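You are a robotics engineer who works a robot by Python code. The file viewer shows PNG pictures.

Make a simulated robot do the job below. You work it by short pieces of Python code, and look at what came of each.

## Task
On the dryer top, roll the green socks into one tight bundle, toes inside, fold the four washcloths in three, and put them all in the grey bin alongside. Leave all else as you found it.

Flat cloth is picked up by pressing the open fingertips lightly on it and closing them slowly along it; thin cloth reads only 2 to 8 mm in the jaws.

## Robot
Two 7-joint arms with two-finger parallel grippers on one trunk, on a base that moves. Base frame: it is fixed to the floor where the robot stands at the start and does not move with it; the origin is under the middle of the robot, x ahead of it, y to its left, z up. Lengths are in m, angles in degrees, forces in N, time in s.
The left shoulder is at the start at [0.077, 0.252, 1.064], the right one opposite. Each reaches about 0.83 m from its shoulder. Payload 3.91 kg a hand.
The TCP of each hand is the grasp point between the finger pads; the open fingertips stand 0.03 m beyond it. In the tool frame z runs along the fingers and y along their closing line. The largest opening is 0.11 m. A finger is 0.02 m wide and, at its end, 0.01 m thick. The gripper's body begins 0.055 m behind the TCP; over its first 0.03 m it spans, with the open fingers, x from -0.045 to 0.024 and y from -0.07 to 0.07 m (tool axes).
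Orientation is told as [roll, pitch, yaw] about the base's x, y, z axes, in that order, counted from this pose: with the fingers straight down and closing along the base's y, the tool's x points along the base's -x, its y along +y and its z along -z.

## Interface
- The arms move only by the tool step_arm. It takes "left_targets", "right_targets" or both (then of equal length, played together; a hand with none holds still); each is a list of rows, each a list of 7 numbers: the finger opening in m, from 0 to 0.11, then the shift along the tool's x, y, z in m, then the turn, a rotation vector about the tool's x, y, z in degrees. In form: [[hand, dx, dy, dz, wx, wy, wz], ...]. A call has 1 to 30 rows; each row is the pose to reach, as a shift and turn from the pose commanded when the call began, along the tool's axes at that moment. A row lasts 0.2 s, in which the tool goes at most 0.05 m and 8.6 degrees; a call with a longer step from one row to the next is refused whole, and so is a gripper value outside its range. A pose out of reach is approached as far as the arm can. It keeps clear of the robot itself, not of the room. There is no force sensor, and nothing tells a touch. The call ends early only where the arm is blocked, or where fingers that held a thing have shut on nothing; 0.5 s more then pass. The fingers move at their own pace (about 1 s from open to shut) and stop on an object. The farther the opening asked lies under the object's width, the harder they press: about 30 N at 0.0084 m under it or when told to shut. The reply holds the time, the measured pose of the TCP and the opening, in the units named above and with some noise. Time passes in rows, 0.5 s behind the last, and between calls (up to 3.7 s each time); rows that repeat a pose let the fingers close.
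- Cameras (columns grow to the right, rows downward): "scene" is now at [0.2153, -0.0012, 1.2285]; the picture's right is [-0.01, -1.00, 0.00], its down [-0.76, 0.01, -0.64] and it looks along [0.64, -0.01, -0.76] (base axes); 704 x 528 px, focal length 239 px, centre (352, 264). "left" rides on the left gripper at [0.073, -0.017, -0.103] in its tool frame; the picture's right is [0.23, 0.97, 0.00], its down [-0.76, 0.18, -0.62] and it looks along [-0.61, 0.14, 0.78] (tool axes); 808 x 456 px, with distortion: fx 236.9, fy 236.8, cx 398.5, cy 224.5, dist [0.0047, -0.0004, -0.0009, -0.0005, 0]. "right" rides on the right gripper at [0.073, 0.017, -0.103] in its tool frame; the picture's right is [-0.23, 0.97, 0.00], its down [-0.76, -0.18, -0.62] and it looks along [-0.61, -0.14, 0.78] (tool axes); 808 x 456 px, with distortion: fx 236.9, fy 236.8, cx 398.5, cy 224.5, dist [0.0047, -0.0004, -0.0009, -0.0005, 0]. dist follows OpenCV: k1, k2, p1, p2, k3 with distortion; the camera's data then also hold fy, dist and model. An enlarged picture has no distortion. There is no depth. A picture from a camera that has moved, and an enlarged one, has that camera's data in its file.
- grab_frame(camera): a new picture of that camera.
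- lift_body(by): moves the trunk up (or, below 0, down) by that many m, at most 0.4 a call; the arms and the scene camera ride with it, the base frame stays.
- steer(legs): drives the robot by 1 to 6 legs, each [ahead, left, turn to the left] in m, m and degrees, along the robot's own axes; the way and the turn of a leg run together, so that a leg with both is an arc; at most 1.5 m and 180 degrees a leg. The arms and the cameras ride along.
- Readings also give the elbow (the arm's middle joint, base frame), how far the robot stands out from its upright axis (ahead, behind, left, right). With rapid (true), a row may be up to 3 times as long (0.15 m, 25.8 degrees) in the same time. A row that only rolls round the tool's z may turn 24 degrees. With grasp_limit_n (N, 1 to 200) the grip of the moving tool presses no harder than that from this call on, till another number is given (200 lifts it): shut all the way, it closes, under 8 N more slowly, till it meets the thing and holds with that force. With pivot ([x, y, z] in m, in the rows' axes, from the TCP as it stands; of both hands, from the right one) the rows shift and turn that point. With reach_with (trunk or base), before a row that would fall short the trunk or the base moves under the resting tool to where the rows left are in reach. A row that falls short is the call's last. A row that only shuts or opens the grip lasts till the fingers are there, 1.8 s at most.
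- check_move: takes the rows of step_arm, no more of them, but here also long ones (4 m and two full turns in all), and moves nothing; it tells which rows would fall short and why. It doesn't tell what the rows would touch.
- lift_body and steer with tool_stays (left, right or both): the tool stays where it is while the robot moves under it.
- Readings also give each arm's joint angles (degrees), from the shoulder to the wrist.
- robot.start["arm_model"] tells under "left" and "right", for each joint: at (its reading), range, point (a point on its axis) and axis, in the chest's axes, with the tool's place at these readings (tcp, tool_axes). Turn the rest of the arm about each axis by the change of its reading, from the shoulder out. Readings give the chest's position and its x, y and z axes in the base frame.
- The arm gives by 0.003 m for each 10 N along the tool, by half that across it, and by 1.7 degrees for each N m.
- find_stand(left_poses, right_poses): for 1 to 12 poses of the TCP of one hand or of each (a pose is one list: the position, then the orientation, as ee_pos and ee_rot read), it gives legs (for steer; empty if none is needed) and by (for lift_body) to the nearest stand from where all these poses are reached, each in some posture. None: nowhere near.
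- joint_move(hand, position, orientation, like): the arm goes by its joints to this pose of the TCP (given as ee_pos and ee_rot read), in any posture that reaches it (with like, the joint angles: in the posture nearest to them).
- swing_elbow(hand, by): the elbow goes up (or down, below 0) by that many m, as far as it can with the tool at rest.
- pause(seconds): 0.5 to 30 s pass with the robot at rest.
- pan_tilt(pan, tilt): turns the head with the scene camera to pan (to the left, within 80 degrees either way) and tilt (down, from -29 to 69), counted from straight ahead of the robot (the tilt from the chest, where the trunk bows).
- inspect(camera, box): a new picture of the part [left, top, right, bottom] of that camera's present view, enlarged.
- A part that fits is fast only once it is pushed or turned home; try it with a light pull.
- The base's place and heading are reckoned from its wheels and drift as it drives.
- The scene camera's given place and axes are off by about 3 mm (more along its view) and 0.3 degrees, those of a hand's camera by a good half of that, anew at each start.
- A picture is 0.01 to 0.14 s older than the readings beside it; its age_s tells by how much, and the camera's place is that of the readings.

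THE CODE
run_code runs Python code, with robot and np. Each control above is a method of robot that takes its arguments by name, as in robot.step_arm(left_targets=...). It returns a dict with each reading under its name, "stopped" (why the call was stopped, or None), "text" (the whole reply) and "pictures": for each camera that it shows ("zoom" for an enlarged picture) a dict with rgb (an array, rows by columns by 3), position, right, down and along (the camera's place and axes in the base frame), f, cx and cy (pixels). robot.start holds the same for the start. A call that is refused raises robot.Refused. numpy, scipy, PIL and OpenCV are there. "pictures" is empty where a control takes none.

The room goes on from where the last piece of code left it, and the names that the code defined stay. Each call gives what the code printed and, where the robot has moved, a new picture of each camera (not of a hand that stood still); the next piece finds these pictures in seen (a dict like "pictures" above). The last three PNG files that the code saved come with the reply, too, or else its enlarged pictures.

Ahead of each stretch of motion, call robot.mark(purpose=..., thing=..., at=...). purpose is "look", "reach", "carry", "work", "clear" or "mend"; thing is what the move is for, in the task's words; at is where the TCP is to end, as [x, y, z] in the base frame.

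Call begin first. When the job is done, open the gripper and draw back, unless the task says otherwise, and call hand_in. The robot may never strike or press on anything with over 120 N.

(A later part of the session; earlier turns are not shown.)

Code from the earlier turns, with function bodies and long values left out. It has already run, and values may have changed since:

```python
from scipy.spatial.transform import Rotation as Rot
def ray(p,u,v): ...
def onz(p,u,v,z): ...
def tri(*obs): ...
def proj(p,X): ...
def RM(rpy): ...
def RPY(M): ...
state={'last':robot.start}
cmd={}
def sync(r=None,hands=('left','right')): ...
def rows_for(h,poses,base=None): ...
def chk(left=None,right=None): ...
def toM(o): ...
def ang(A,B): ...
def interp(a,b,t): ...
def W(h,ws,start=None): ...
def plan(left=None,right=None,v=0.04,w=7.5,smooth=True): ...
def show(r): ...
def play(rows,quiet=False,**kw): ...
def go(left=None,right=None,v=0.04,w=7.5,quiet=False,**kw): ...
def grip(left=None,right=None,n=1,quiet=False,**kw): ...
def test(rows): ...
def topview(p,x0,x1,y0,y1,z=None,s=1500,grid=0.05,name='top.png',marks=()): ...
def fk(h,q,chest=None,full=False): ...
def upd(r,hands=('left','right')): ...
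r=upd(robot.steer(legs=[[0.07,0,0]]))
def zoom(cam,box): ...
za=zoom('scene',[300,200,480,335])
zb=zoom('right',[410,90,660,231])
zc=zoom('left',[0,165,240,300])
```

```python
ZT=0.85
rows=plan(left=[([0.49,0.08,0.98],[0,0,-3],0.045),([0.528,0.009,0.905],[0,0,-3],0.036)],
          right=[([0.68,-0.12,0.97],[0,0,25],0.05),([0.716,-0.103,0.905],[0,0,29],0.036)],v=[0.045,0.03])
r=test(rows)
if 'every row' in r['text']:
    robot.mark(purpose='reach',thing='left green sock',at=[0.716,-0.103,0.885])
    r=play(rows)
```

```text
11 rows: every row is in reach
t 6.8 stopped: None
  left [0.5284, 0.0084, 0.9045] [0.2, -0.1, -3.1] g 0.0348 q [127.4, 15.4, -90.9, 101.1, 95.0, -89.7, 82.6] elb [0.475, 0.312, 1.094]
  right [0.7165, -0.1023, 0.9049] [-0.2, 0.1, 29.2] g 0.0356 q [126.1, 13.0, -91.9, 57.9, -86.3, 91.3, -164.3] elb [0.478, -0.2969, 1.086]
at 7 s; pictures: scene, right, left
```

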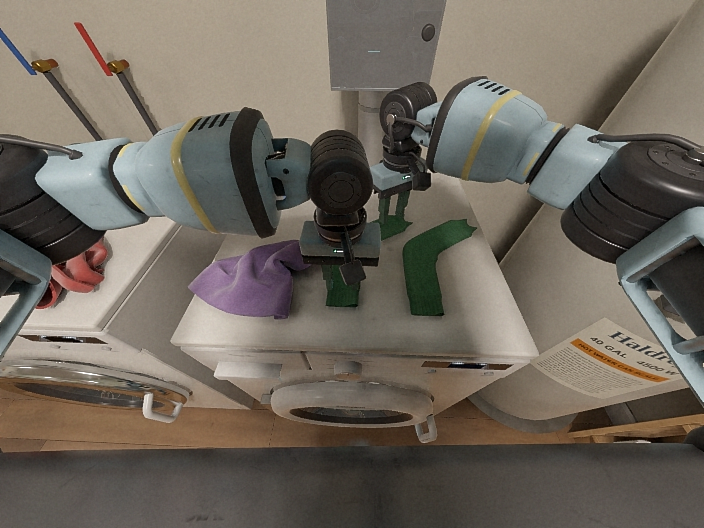

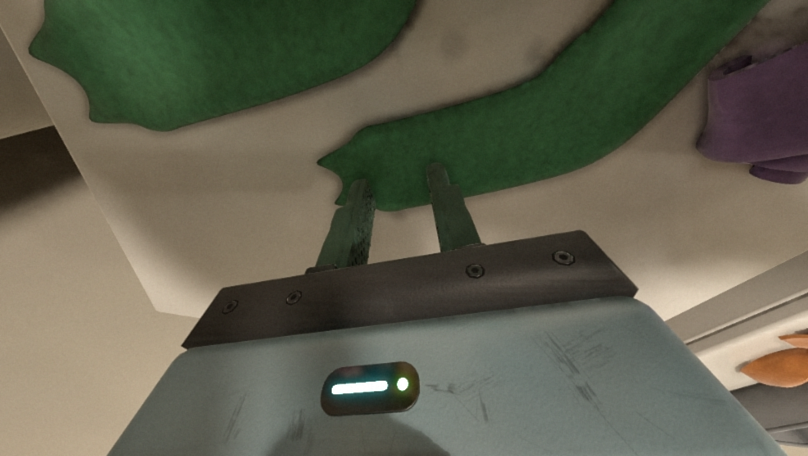

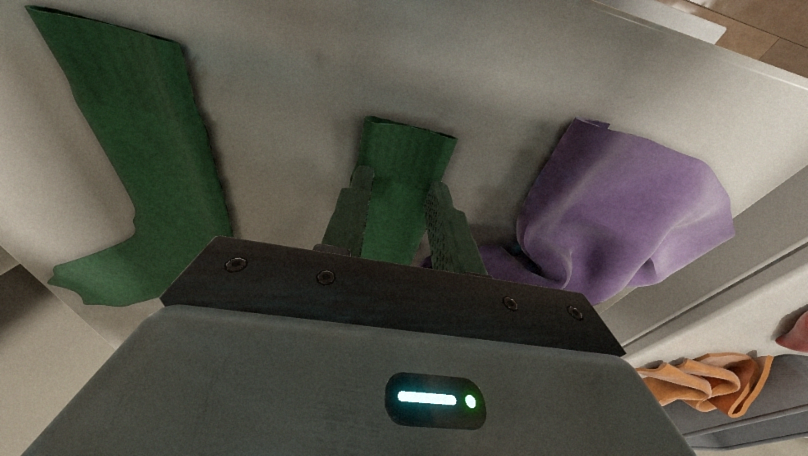

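```python
Rn,Ln=seen['right'],seen['left']
print('toe',tri((Rn,317,162),(zc,230,392)),tri((Rn,317,162),(za,441,88)))
print('toeR',tri((Rn,29,51),(Ln,48,283)))
print('stain',tri((Rn,455,47),(zc,287,295)),tri((Rn,455,47),(za,354,191)))
print('cuff',tri((Ln,457,137),(zc,477,97)),tri((Ln,365,118),(zc,286,70)),tri((Ln,457,137),(zb,719,71)),tri((Ln,25,6),(zb,77,155)))
for z in (0.855,):
  print([onz(Rn,u,v,z) for u,v in((317,162),(366,126),(385,211),(29,51),(92,120))])
  print([onz(Ln,u,v,z) for u,v in((457,137),(365,118),(25,6),(185,45))])
```

```text
toe (array([ 0.7233, -0.1573,  0.8559]), [0.0005067628464106386, 0.0005067628464105745]) (array([ 0.7227, -0.1537,  0.8591]), [0.0026490532258657256, 0.002649053225865637])
toeR (array([ 0.7028, -0.3043,  0.8577]), [0.0026935616516145433, 0.0026935616516145923])
stain (array([ 0.6404, -0.0937,  0.853 ]), [0.0008769414167262575, 0.0008769414167261727]) (array([ 0.642 , -0.0913,  0.8535]), [0.002107902806018381, 0.002107902806018381])
cuff (array([0.4977, 0.0401, 0.8567]), [4.030217294547977e-05, 4.030217294534577e-05]) (array([ 0.4958, -0.0167,  0.8616]), [0.000540685861719902, 0.0005406858617199938]) (array([0.4993, 0.0416, 0.8518]), [7.377064953567197e-05, 7.377064953551722e-05]) (array([ 0.4744, -0.1669,  0.8635]), [0.0008262379752177605, 0.0008262379752177204])
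[array([ 0.7243, -0.1572,  0.855 ]), array([ 0.692 , -0.1299,  0.855 ]), array([ 0.7508, -0.1032,  0.855 ]), array([ 0.7044, -0.3038,  0.855 ]), array([ 0.7351, -0.2895,  0.855 ])]
[array([0.4983, 0.0407, 0.855 ]), array([ 0.4971, -0.0174,  0.855 ]), array([ 0.4764, -0.1769,  0.855 ]), array([ 0.4786, -0.1098,  0.855 ])]
at 7 s; pictures: none, as the robot has not moved
```

```python
def dev(r=None):
    r=r or state['last']
    return {h:(np.array(r[h+'_ee_pos'])-cmd[h][0]).round(4).tolist() for h in('left','right')}
r=go(left=[([0.528,0.011,0.881],)],right=[([0.715,-0.103,0.881],)],v=0.008)
print(dev())
```

```text
t 8.0 stopped: None
  left [0.528, 0.0105, 0.8866] [-0.1, -0.3, -3.0] g 0.0346 q [126.3, 15.9, -92.8, 101.7, 93.4, -87.4, 82.6] elb [0.475, 0.3151, 1.087]
  right [0.7153, -0.103, 0.8849] [-0.2, -0.1, 29.1] g 0.0356 q [124.3, 13.4, -92.5, 58.7, -87.3, 89.4, -163.9] elb [0.478, -0.2999, 1.0762]
{'left': [0.0, -0.0005, 0.0056], 'right': [0.0003, 0.0, 0.0039]}
at 8 s; pictures: scene, right, left
```

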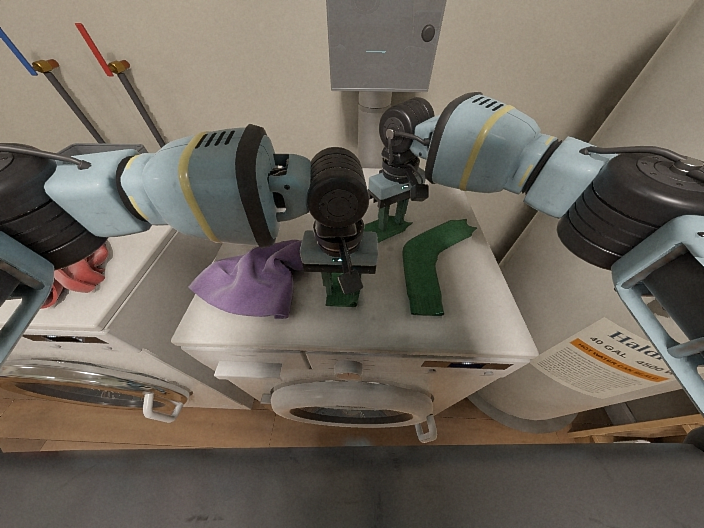

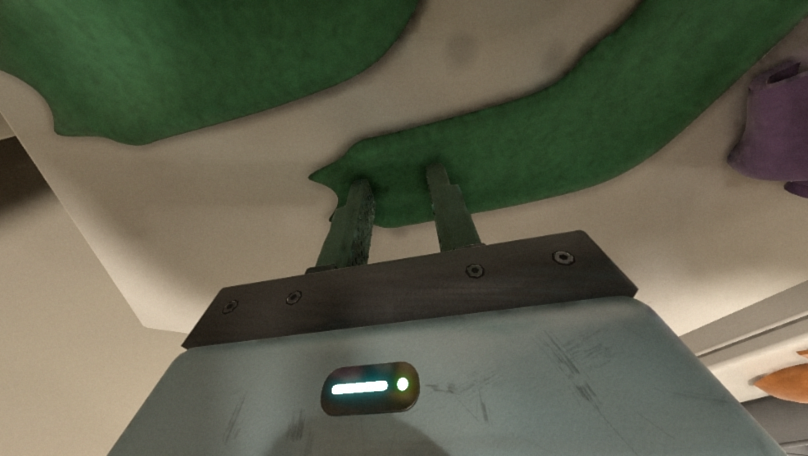

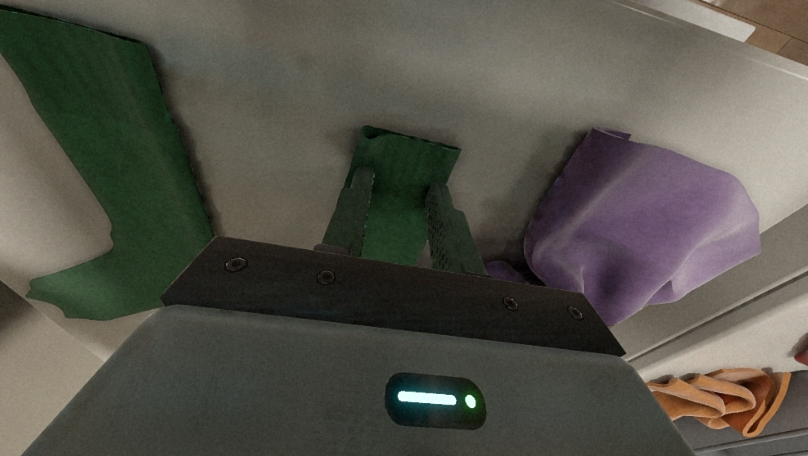

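```python
def seq(h,ws): return W(h,ws)
rows={'left':seq('left',[([0.528,0.011,0.8855],None,g) for g in(0.034,0.028,0.022,0.016,0.010,0.0,0.0)]),
      'right':seq('right',[([0.715,-0.103,0.8838],None,g) for g in(0.034,0.028,0.022,0.016,0.010,0.0,0.0)])}
r=play(rows,grasp_limit_n=14);print(dev())
```

```text
t 11.3 stopped: None
  left [0.5278, 0.0107, 0.8869] [-0.2, -0.3, -2.8] g 0.0038 q [126.2, 16.0, -92.6, 101.9, 93.3, -87.5, 82.9] elb [0.475, 0.3151, 1.087]
  right [0.7151, -0.102, 0.885] [0.1, -0.1, 29.2] g 0.0036 q [124.3, 13.5, -92.3, 58.8, -87.2, 89.4, -163.8] elb [0.478, -0.2999, 1.0762]
{'left': [-0.0002, -0.0003, 0.0014], 'right': [0.0001, 0.001, 0.0012]}
at 11 s; pictures: scene, right, left
```

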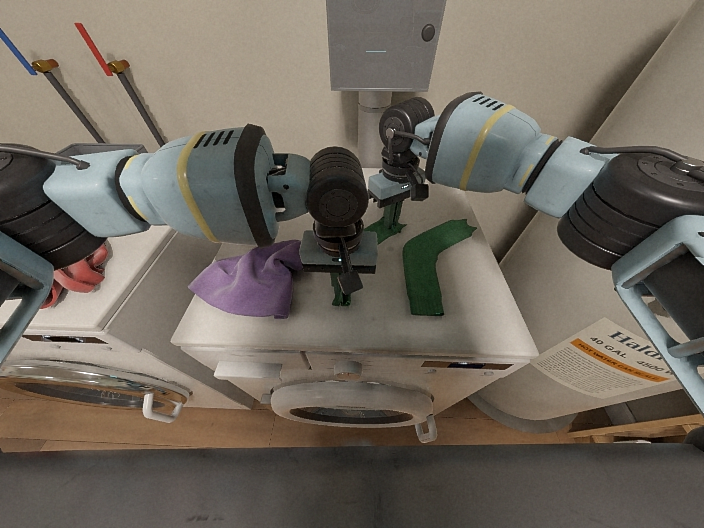

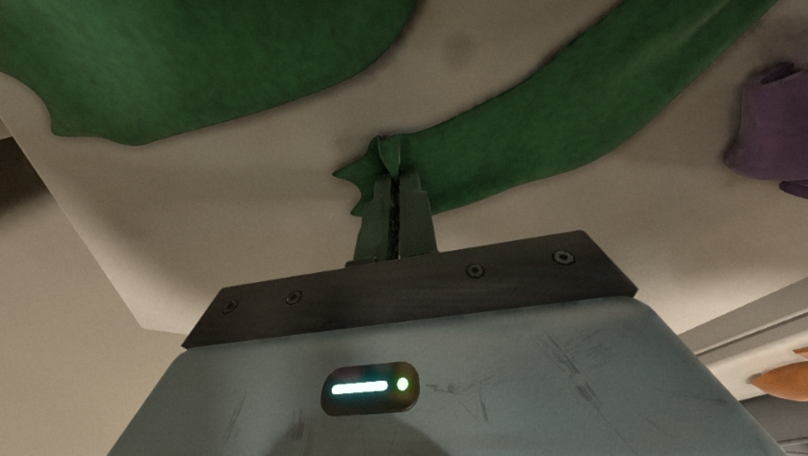

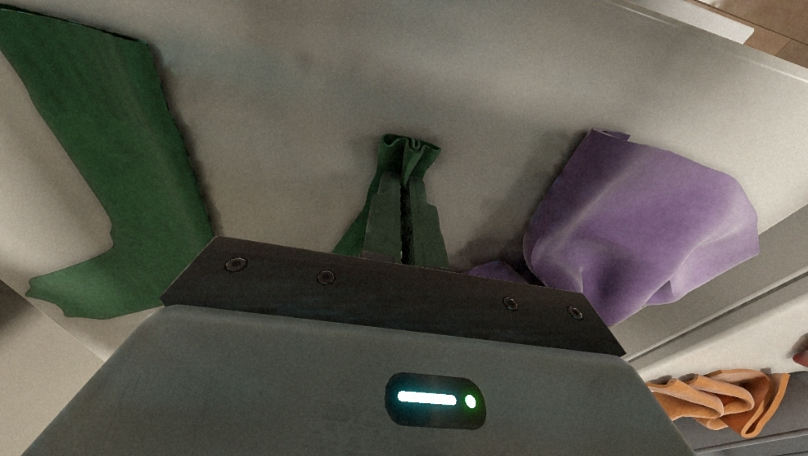

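```python
robot.mark(purpose='carry',thing='left green sock onto the right one',at=[0.696,-0.251,0.893])
dS=np.array([-0.019,-0.148,0])
pl,pr=cmd['left'][0].copy(),cmd['right'][0].copy()
path=[np.array([0,0,0.025]),dS*0.2+[0,0,0.055],dS*0.75+[0,0,0.055]]
rows=plan(left=[(pl+d,) for d in path],right=[(pr+d,) for d in path],v=0.022)
r=test(rows)
if 'every row' in r['text']: r=play(rows)
za=zoom('scene',[300,200,480,335]);zb=zoom('right',[250,0,808,315]);zc=zoom('left',[150,50,600,304])
```

```text
7 rows: every row is in reach
t 13.2 stopped: None
  left [0.5137, -0.1008, 0.9405] [0.0, -0.1, -2.9] g 0.0038 q [131.0, -2.9, -88.8, 85.0, 98.7, -91.5, 85.2] elb [0.4739, 0.2051, 1.118]
  right [0.7004, -0.2136, 0.9388] [0.1, -0.1, 29.2] g 0.0036 q [129.6, 29.8, -91.8, 70.4, -84.4, 93.9, -168.5] elb [0.4488, -0.3909, 1.1039]
at 13 s; pictures: scene, right, left, 037_zoom.png, 038_zoom.png, 039_zoom.png
```

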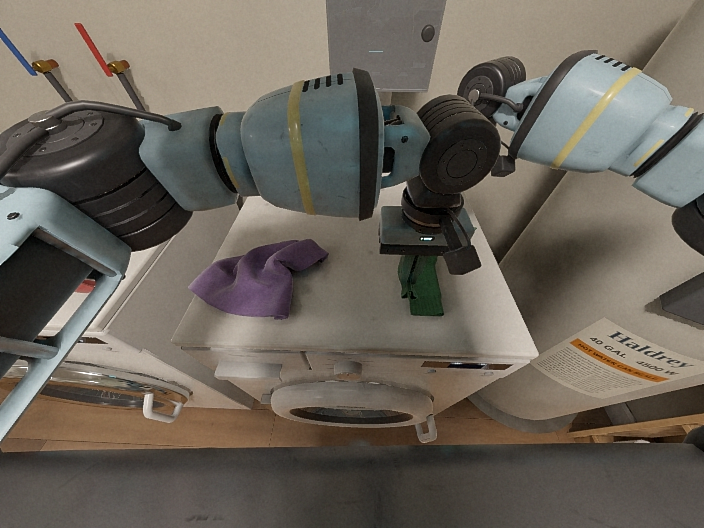

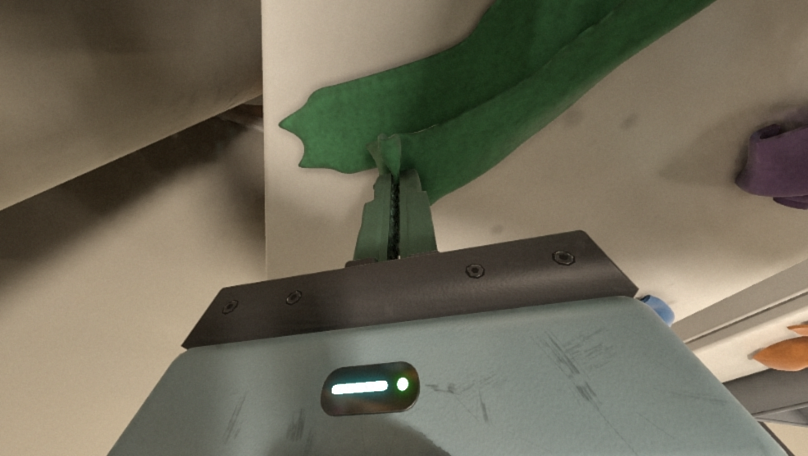

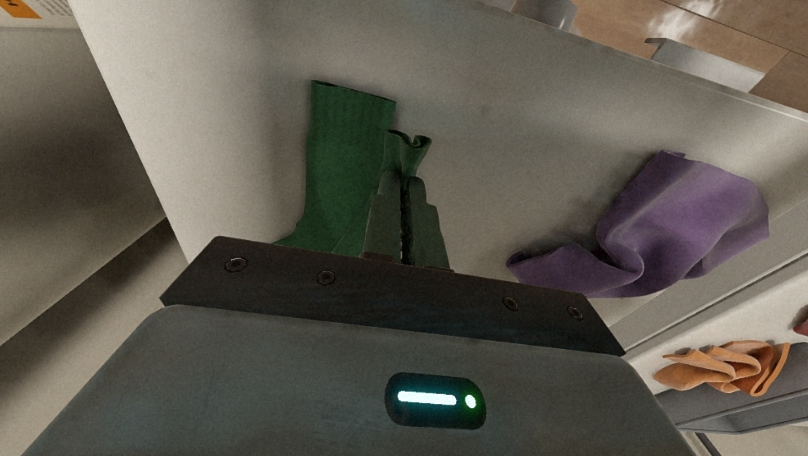

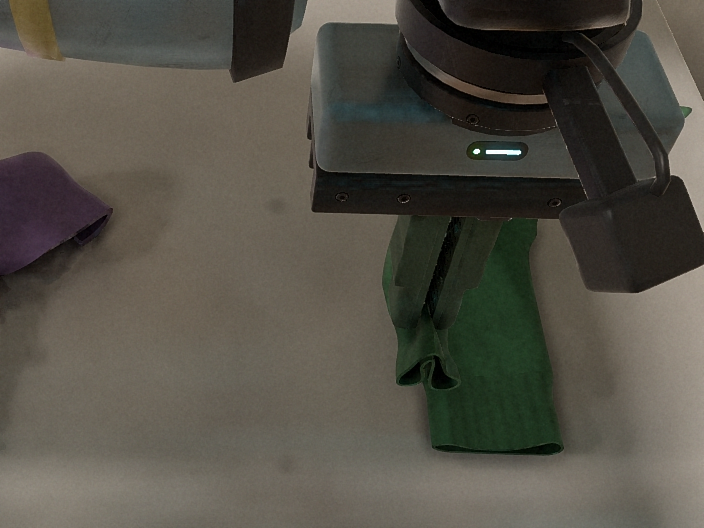

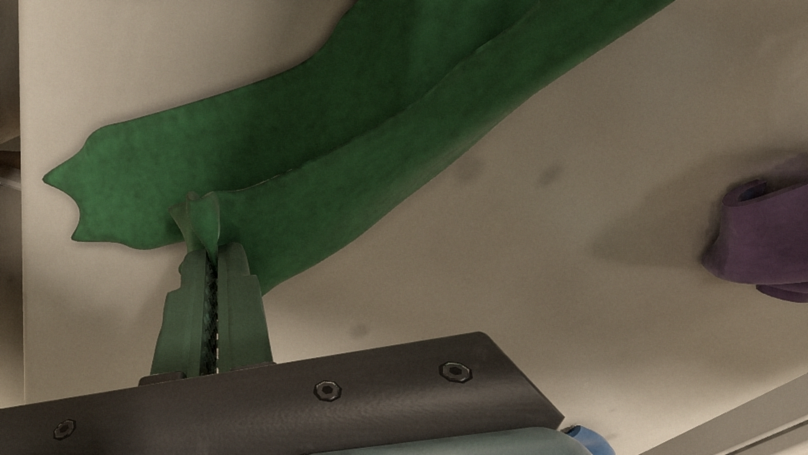

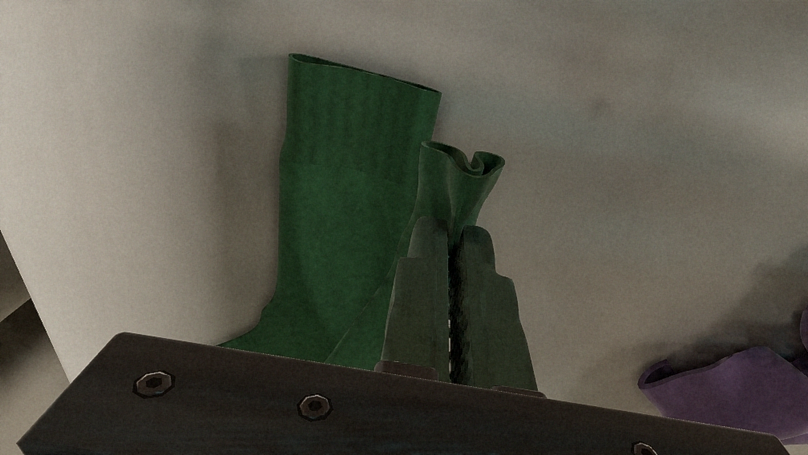

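```python
rows=plan(left=[(pl+dS*0.95+[0,0,0.028],),(pl+dS+[0,0,0.007],)],right=[(pr+dS*0.95+[0,0,0.028],[0,0,26]),(pr+dS+[0,0,0.007],[0,0,26])],v=0.014)
r=test(rows)
if 'every row' in r['text']:
    r=play(rows);print(dev())
zb=zoom('right',[250,0,808,315]);zc=zoom('left',[150,50,600,304])
```

```text
5 rows: every row is in reach
t 15.0 stopped: None
  left [0.5089, -0.1373, 0.8919] [-0.1, -0.1, -2.8] g 0.0038 q [126.3, -9.3, -91.9, 79.2, 94.5, -88.2, 85.5] elb [0.4701, 0.1689, 1.0889]
  right [0.6965, -0.2504, 0.8907] [-0.2, 0.1, 26.1] g 0.0036 q [125.4, 34.8, -93.1, 73.3, -87.2, 89.8, -167.7] elb [0.437, -0.417, 1.0809]
{'left': [-0.0001, -0.0003, -0.0006], 'right': [0.0005, 0.0006, -0.0001]}
at 15 s; pictures: scene, right, left, 043_zoom.png, 044_zoom.png
```

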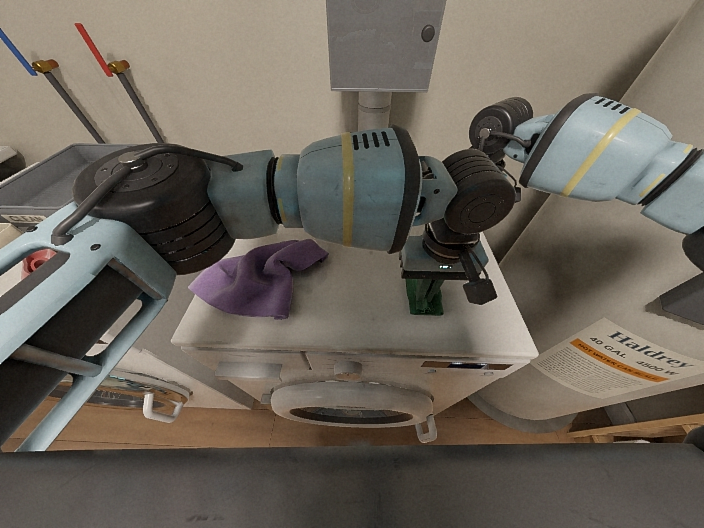

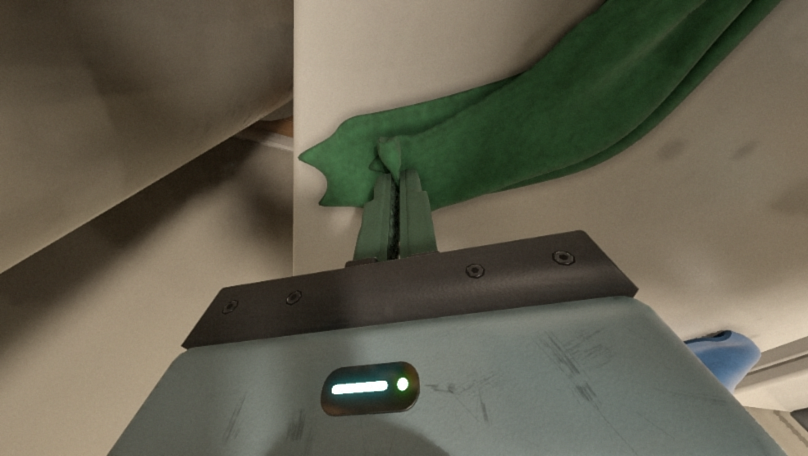

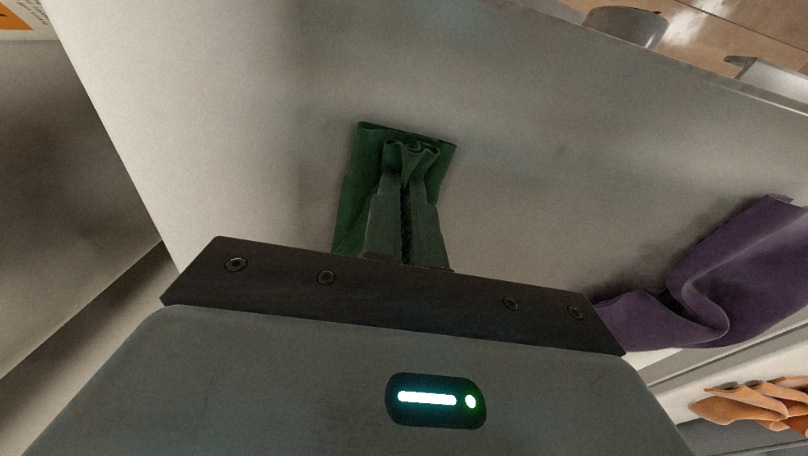

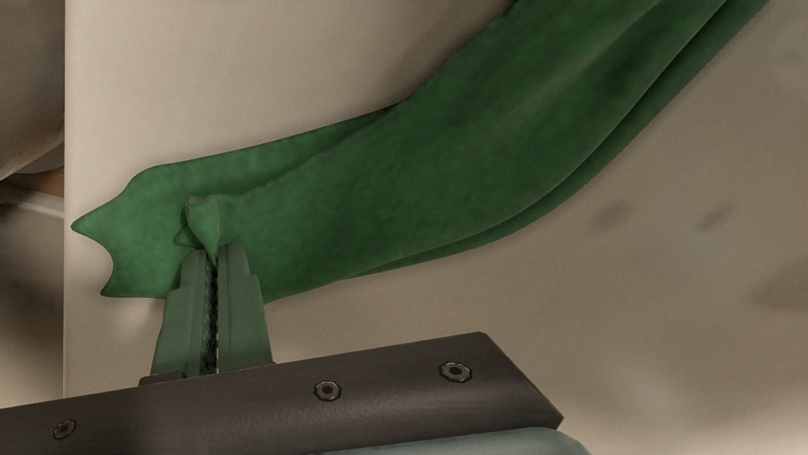

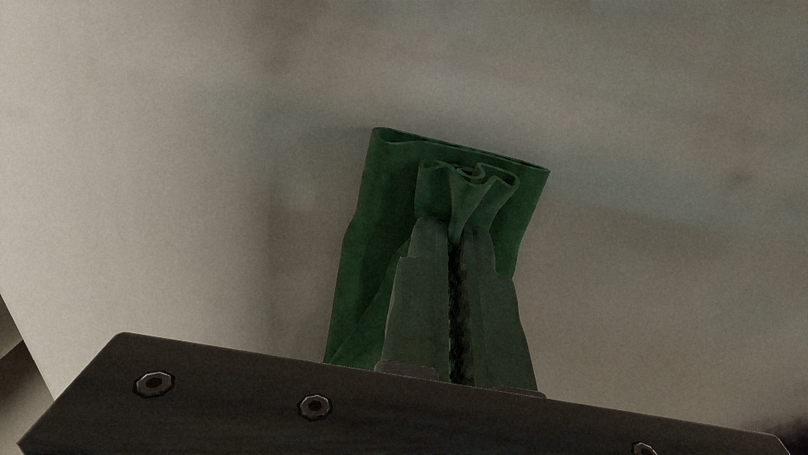

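```python
robot.mark(purpose='clear',thing='green socks',at=[0.696,-0.251,0.93])
a=cmd['left'][0].copy();b=cmd['right'][0].copy();a[2]=0.889;b[2]=0.8875
rows={'left':seq('left',[(a,None,g) for g in(0.0,0.012,0.02,0.028,0.036,0.036)]),
      'right':seq('right',[(b,None,g) for g in(0.0,0.012,0.02,0.028,0.038,0.038)])}
r=play(rows);print(dev())
zb=zoom('right',[250,0,808,315])
rows=plan(left=[(a+[0,0,0.03],),([0.49,0.0,0.97],),([0.46,0.2,0.99],[0,0,-10],0.05)],right=[(b+[0,0,0.03],),(b+[0.005,-0.01,0.04],),(b+[0.005,-0.01,0.04],)],v=[0.02,0.045,0.045])
r=test(rows)
if 'every row' in r['text']: r=play(rows)
za=zoom('scene',[340,200,520,335]);zb=zoom('right',[250,0,808,315])
```

```text
t 17.2 stopped: None
  left [0.5093, -0.1368, 0.8894] [-0.2, -0.2, -2.8] g 0.0356 q [126.0, -9.1, -92.0, 79.5, 94.2, -87.9, 85.5] elb [0.47, 0.1699, 1.087]
  right [0.6966, -0.251, 0.889] [-0.3, -0.2, 26.0] g 0.0376 q [125.2, 35.1, -93.1, 73.6, -87.5, 89.4, -167.5] elb [0.4371, -0.4181, 1.0799]
{'left': [0.0003, 0.0002, 0.0004], 'right': [0.0006, 0.0, 0.0015]}
10 rows: every row is in reach
t 19.6 stopped: None
  left [0.46, 0.2001, 0.99] [-0.3, -0.2, -10.2] g 0.0496 q [134.3, 50.8, -80.6, 127.7, 107.7, -99.5, 68.9] elb [0.3739, 0.491, 1.118]
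  right [0.7016, -0.2608, 0.9273] [-0.3, -0.1, 26.0] g 0.0378 q [129.2, 34.9, -92.9, 71.1, -85.2, 92.9, -169.8] elb [0.4359, -0.417, 1.0991]
at 20 s; pictures: scene, right, left, 047_zoom.png, 050_zoom.png, 051_zoom.png
```

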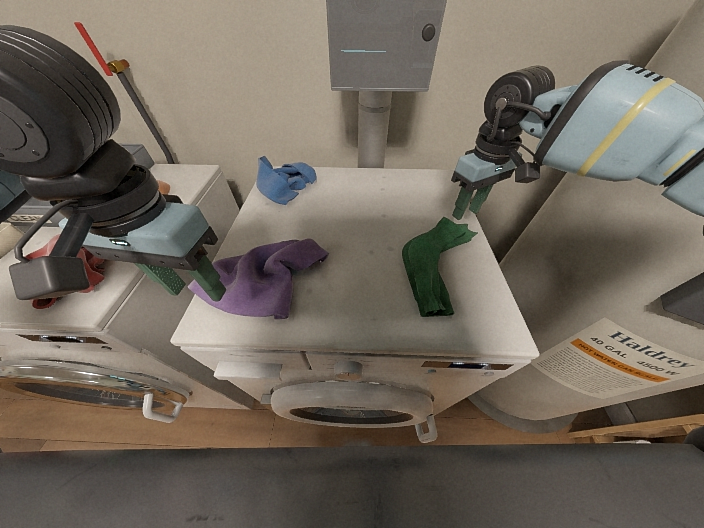

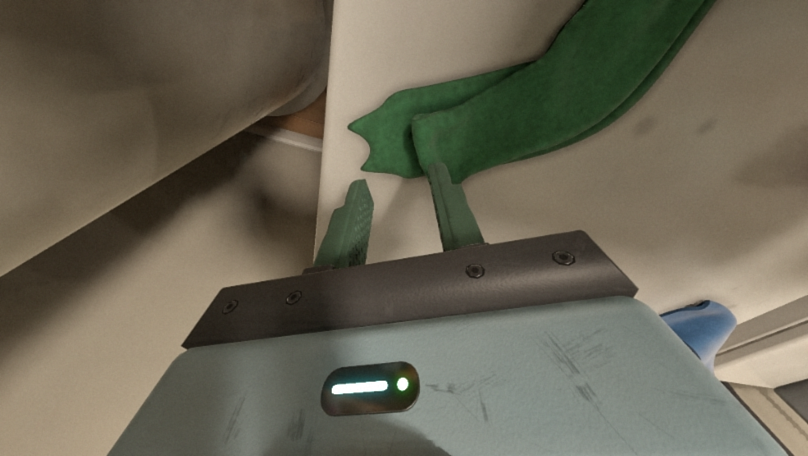

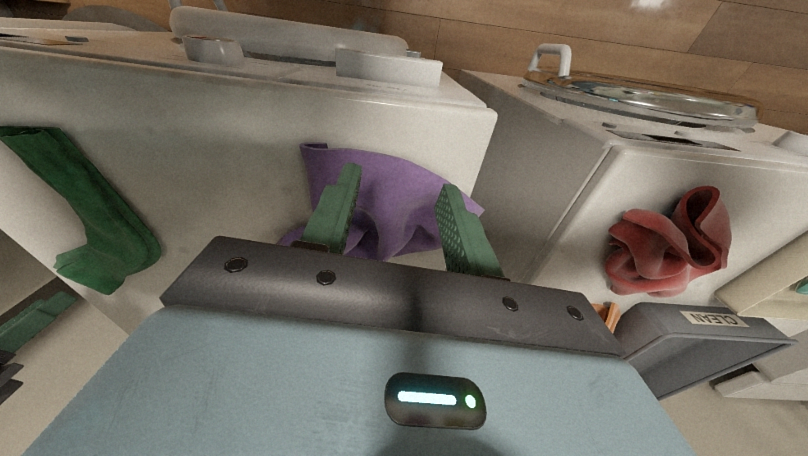

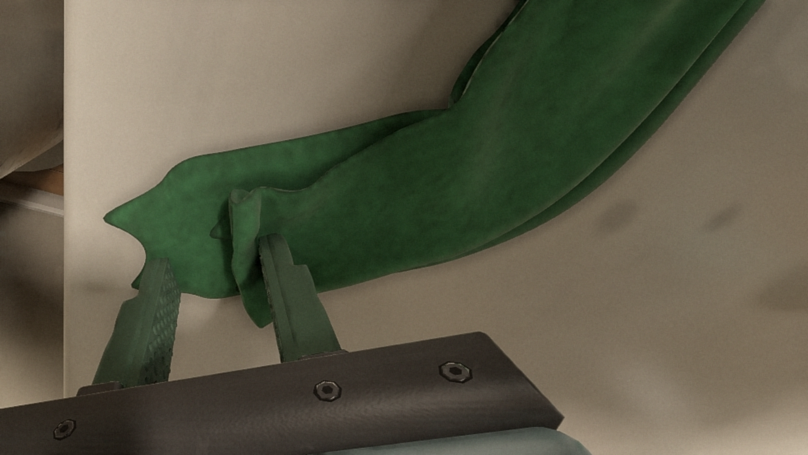

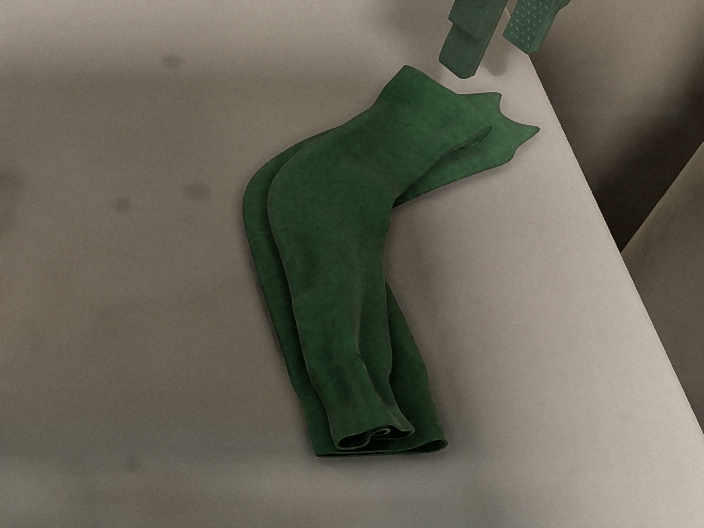

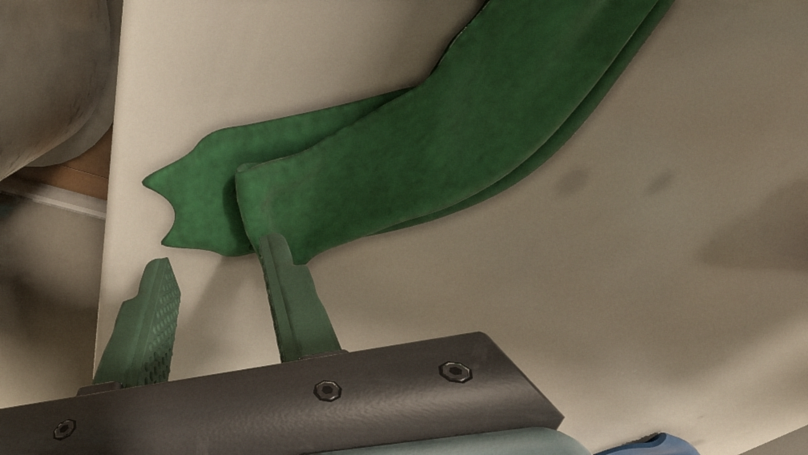

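```python
topview(za,0.45,0.78,-0.34,-0.05,z=0.858,s=2600,name='socks.png');
topview(seen['right'],0.56,0.78,-0.34,-0.08,z=0.858,s=3000,name='socks2.png');
zc=zoom('left',[0,110,240,310])
print(state['last']['text'])
```

```text
clock: 19.6
left_ee_pos: [0.46, 0.2001, 0.99]
left_ee_rot: [-0.3, -0.2, -10.2]
left_grip_width: 0.0496
left_joint angles: [134.3, 50.8, -80.6, 127.7, 107.7, -99.5, 68.9]
left_elbow: [0.3739, 0.491, 1.118]
right_ee_pos: [0.7016, -0.2608, 0.9273]
right_ee_rot: [-0.3, -0.1, 26.0]
right_grip_width: 0.0378
right_joint angles: [129.2, 34.9, -92.9, 71.1, -85.2, 92.9, -169.8]
right_elbow: [0.4359, -0.417, 1.0991]
left joints allow a turn about the tool's z of: [240.0, -110.0]
right joints allow a turn about the tool's z of: [340.0, 0.0]
trunk travel left (down, up): [-0.327, 0.187]
robot x, y, heading: [0.0742, -0.0009, -0.1]
stands out: [0.68, 0.31, 0.56, 0.48]
chest position: [0.1307, 0.0001, 1.0751]
chest axes: [[0.8469, 0.0005, -0.5317], [-0.0006, 1.0, 0.0], [0.5317, 0.0003, 0.8469]]
head pan, tilt: [-0.9, 49.9]
at 20 s; pictures: socks.png, socks2.png
```

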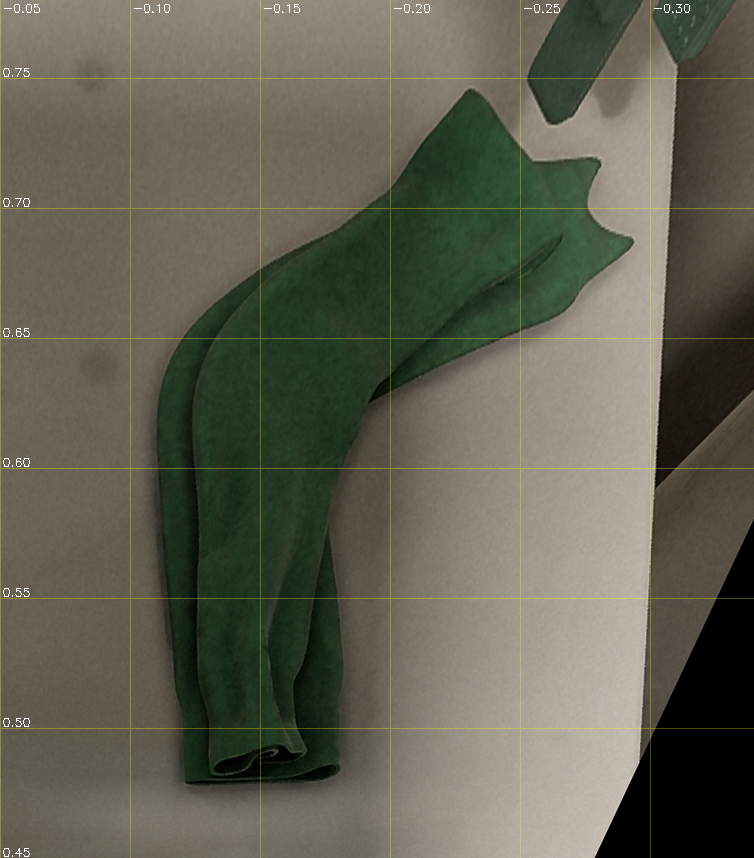

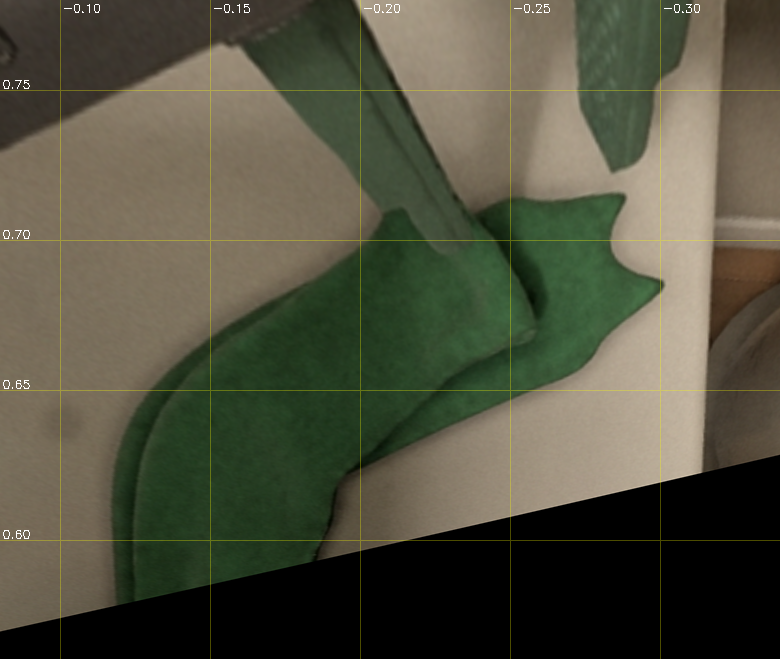

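```python
ZR=0.8525; ZL=0.854; UP=np.array([0,0,1.])
def frame(dang,th,sign=-1):
    """d = rolling direction angle (deg, atan2); th = lean of the body toward d; sign: tool y = sign*front"""
    d=np.array([np.cos(np.radians(dang)),np.sin(np.radians(dang)),0]);t=np.radians(th)
    f=-np.sin(t)*d-np.cos(t)*UP;n=np.cos(t)*d-np.sin(t)*UP
    y=sign*n;return d,f,n,np.stack([np.cross(y,f),y,f],1)
def tip(o,dang,s,z,th,g,ref=0,sign=-1,gc=None,z0=None,back=0):
    """pose with the tip point (ref: 0 centre, +1 front inner edge, -1 rear inner edge) at s along d, z over the top"""
    d,f,n,M=frame(dang,th,sign)
    Pt=np.array([o[0],o[1],(ZR if z0 is None else z0)+z])+s*d
    return (Pt-ref*g/2*n-(0.03+back)*f,M,g if gc is None else gc)
o=(0.684,-0.241);da=115
p0=cmd['right'][0]
turn=[(p0,cmd['right'][1]@Rot.from_euler('z',a,degrees=True).as_matrix(),0.038+0.018*a/180) for a in np.linspace(20,180,9)]
s1=[tip(o,da,0,0.04,-12,0.056,1),tip(o,da,0,0.0132,-12,0.056,1),tip(o,da,0,0.0075,-20,0.012,1),tip(o,da,0.005,0.028,15,0.012),tip(o,da,0.026,0.026,52,0.012),tip(o,da,0.026,0.026,52,0.02,back=0.05)]
r=robot.check_move(right_targets=rows_for('right',[turn[3],turn[7]]+s1));print(r['text'])
for s in s1: print(s[0],RPY(s[1]))
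print(RPY(turn[-1][1]))
```

```text
right hand would fall short: row 3, 4, 5, 6, 7, 8 (row 3: joint 7 at its end (1 is at the shoulder); short by 0.008 m and 173.0 degrees; another posture of the arm reaches the last pose; with reach_with the robot looks for a place from which the rows are in reach)
[ 0.6982 -0.2715  0.916 ] [ -12.    0. -155.]
[ 0.6982 -0.2715  0.8892] [ -12.    0. -155.]
[ 0.6907 -0.2554  0.8861] [ -20.    0. -155.]
[ 0.6786 -0.2294  0.9095] [  15.    0. -155.]
[ 0.663 -0.196  0.897] [  52.    0. -155.]
[ 0.6464 -0.1603  0.9278] [  52.    0. -155.]
[   0.    0. -154.]
at 20 s; pictures: scene
```

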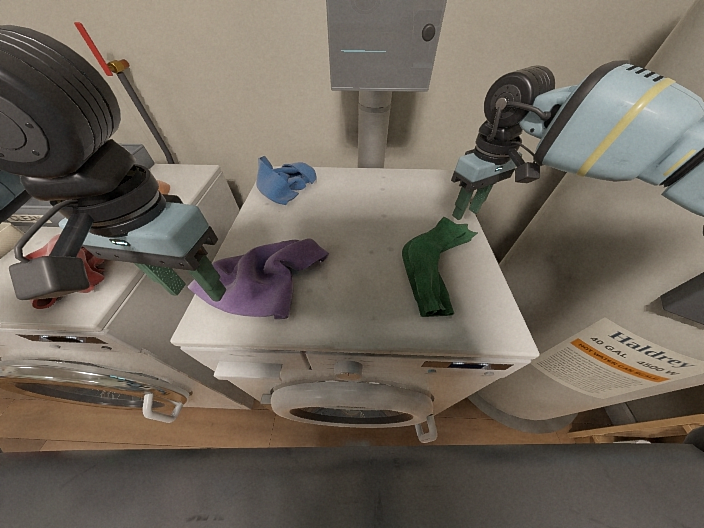

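```python
def rows_for(h,poses,base=None):
    p0,M0,_=base or cmd[h];out=[];prev=np.zeros(3)
    for p,M,g in poses:
        rv=Rot.from_matrix(M0.T@M).as_rotvec(degrees=True);a=np.linalg.norm(rv)
        if a>1e-6:
            alt=rv/a*(a-360)
            if np.linalg.norm(alt-prev)<np.linalg.norm(rv-prev): rv=alt
        prev=rv
        out.append([float(np.clip(g,0,0.11))]+[float(x) for x in M0.T@(np.array(p)-p0)]+[float(x) for x in rv])
    return out
r=robot.check_move(right_targets=rows_for('right',[turn[3],turn[7]]+s1));print(r['text'])
later=[tip((0.665,-0.2),125,0,0.01,-40,0.04),tip((0.665,-0.2),125,0.03,0.03,52,0.04),tip((0.63,-0.16),155,0,0.01,-35,0.04),tip((0.63,-0.16),155,0.03,0.03,52,0.04),tip((0.58,-0.15),180,0,0.01,-35,0.04),tip((0.58,-0.15),180,0.03,0.03,52,0.04),tip((0.52,-0.15),180,0,0.01,-40,0.04),tip((0.52,-0.15),180,0.03,0.03,52,0.04)]
for i in range(0,8,2):
    r=robot.check_move(right_targets=rows_for('right',[turn[3],turn[7]]+s1[:1]+later[i:i+2]));print(i,r['text'])
```

```text
every row is in reach
0 every row is in reach
2 every row is in reach
4 every row is in reach
6 right hand would fall short: row 5 (row 5: joint 4 at its end (1 is at the shoulder); short by 0.018 m and 24.0 degrees; the last pose is in reach with the trunk moved by 0.1 m; with reach_with the robot looks for a place from which the rows are in reach)
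at 20 s; pictures: scene
```

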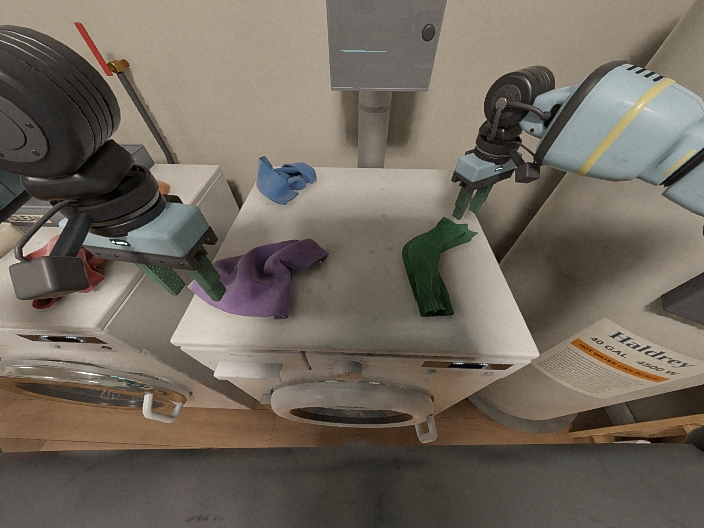

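```python
robot.mark(purpose='reach',thing='toes of the green socks',at=[float(x) for x in s1[1][0]])
keep=cmd['right'];cmd['right']=turn[-1]
rows=plan(right=[tip(o,da,0,0.032,-12,0.056,1),s1[1]],v=[0.02,0.008],w=6)
cmd['right']=keep
rows={'right':turn+rows['right']}
r=play(rows);print(dev())
za=zoom('scene',[390,180,520,278]);zb=zoom('right',[250,60,600,258])
```

```text
t 22.7 stopped: None
  left [0.4602, 0.2, 0.9899] [-0.1, -0.1, -10.1] g 0.0496 q [134.3, 50.6, -80.7, 127.6, 107.7, -99.7, 69.0] elb [0.3751, 0.4911, 1.1179]
  right [0.6991, -0.2713, 0.8901] [-11.9, 0.2, -155.0] g 0.0558 q [125.7, 37.0, -94.5, 65.7, -74.6, 88.1, 3.3] elb [0.4309, -0.428, 1.0789]
{'left': [0.0002, 0.0, -0.0001], 'right': [0.0009, 0.0002, 0.0009]}
at 23 s; pictures: scene, right, 063_zoom.png, 064_zoom.png
```

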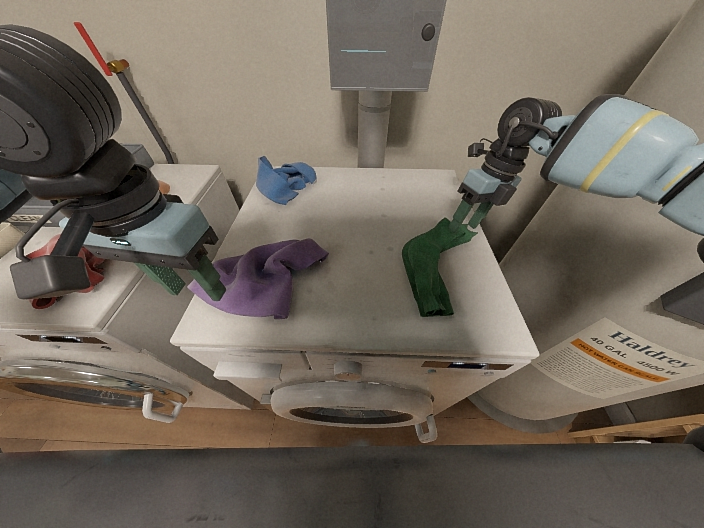

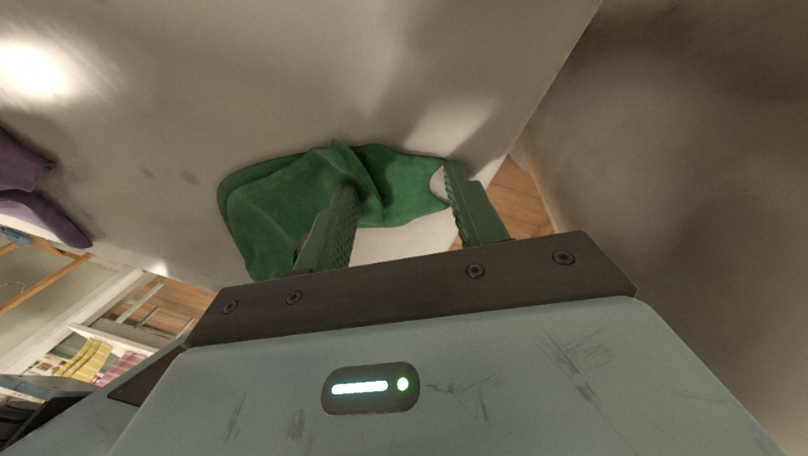

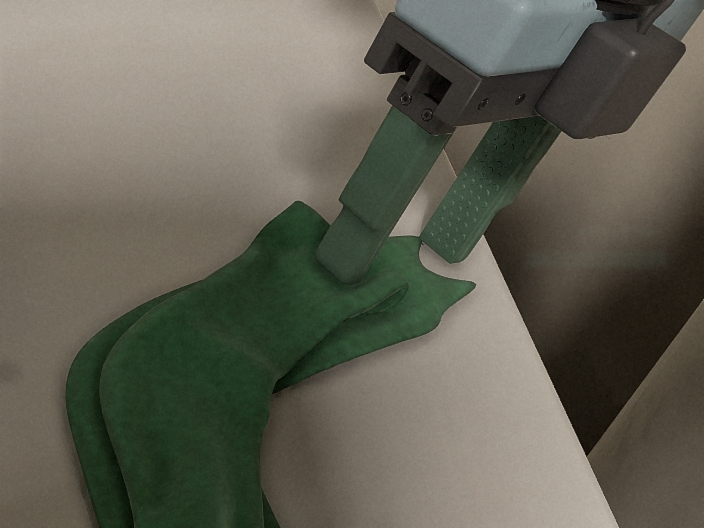

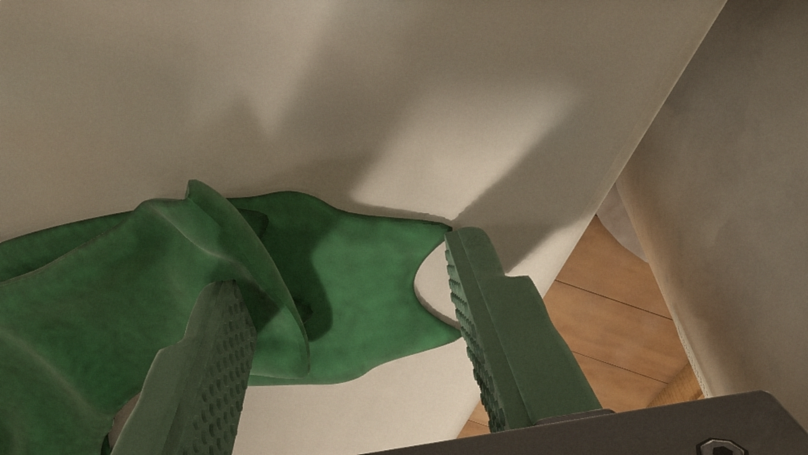

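```python
robot.mark(purpose='work',thing='roll the green socks from the toes',at=[float(x) for x in s1[4][0]])
rows=[]
for t in np.linspace(0.1,1,10):
    g=0.056+(0.010-0.056)*t;th=-12-6*t
    rows.append(tip(o,da,0,(g+0.01)*np.sin(np.radians(-th))+0.0002,th,g,1))
rows.append((rows[-1][0],rows[-1][1],0.004))
r=play({'right':rows},grasp_limit_n=10);print(dev())
za=zoom('scene',[390,180,520,278]);zb=zoom('right',[250,60,600,258])
```

```text
t 26.6 stopped: None
  left [0.46, 0.2002, 0.9899] [-0.2, -0.1, -10.1] g 0.0496 q [134.3, 50.6, -80.7, 127.6, 107.7, -99.7, 69.0] elb [0.3751, 0.4911, 1.1179]
  right [0.69, -0.253, 0.8872] [-18.4, 0.0, -154.8] g 0.006 q [123.5, 37.0, -92.1, 65.6, -70.1, 88.3, 3.1] elb [0.4323, -0.4279, 1.0701]
{'left': [0.0, 0.0002, -0.0001], 'right': [0.0001, 0.0007, 0.0013]}
at 27 s; pictures: scene, right, 067_zoom.png, 068_zoom.png
```

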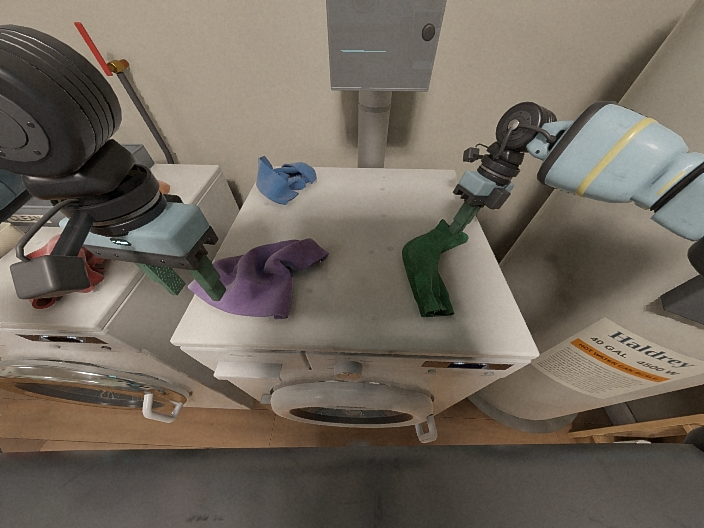

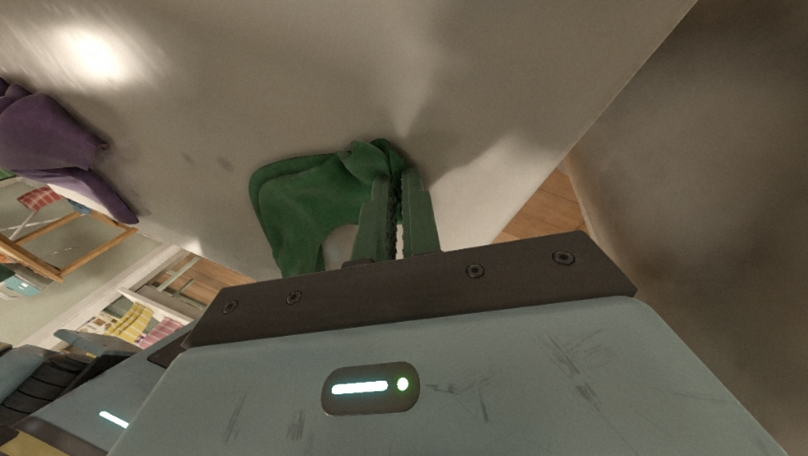

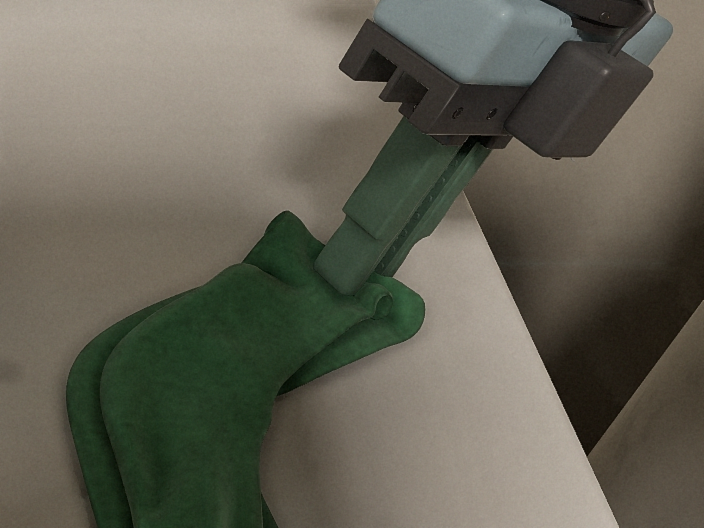

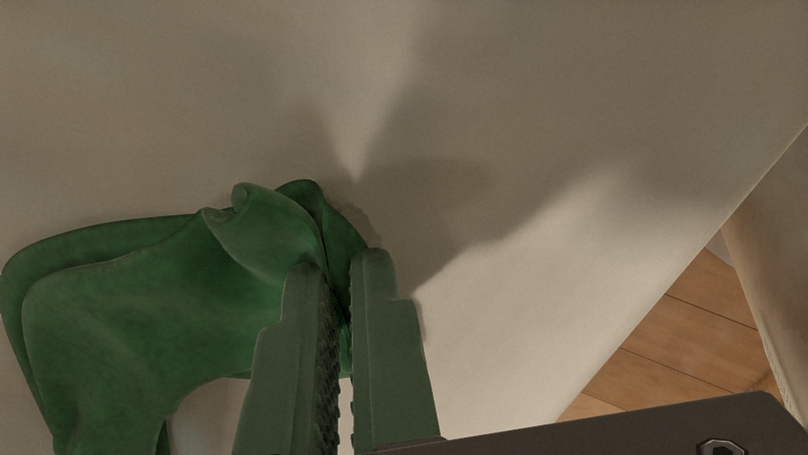

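```python
rows=plan(right=[tip(o,117,0.0,0.026,5,0.006,gc=0.004),tip(o,120,0.012,0.034,32,0.006,gc=0.004),tip(o,123,0.026,0.025,52,0.006,gc=0.004)],v=0.012,w=7)
r=play(rows);print(dev())
za=zoom('scene',[380,180,510,278]);zb=zoom('right',[250,60,600,258])
```

```text
t 29.3 stopped: None
  left [0.4603, 0.1999, 0.9899] [-0.1, -0.1, -10.1] g 0.0496 q [134.3, 50.6, -80.7, 127.6, 107.7, -99.7, 69.0] elb [0.3751, 0.4911, 1.1179]
  right [0.6572, -0.1992, 0.8957] [52.3, 0.3, -147.1] g 0.0062 q [136.6, 19.1, -117.8, 97.8, -116.9, 102.3, 44.5] elb [0.4641, -0.335, 1.1319]
{'left': [0.0003, -0.0001, -0.0001], 'right': [0.0002, 0.0002, -0.0003]}
at 29 s; pictures: scene, right, 071_zoom.png, 072_zoom.png
```

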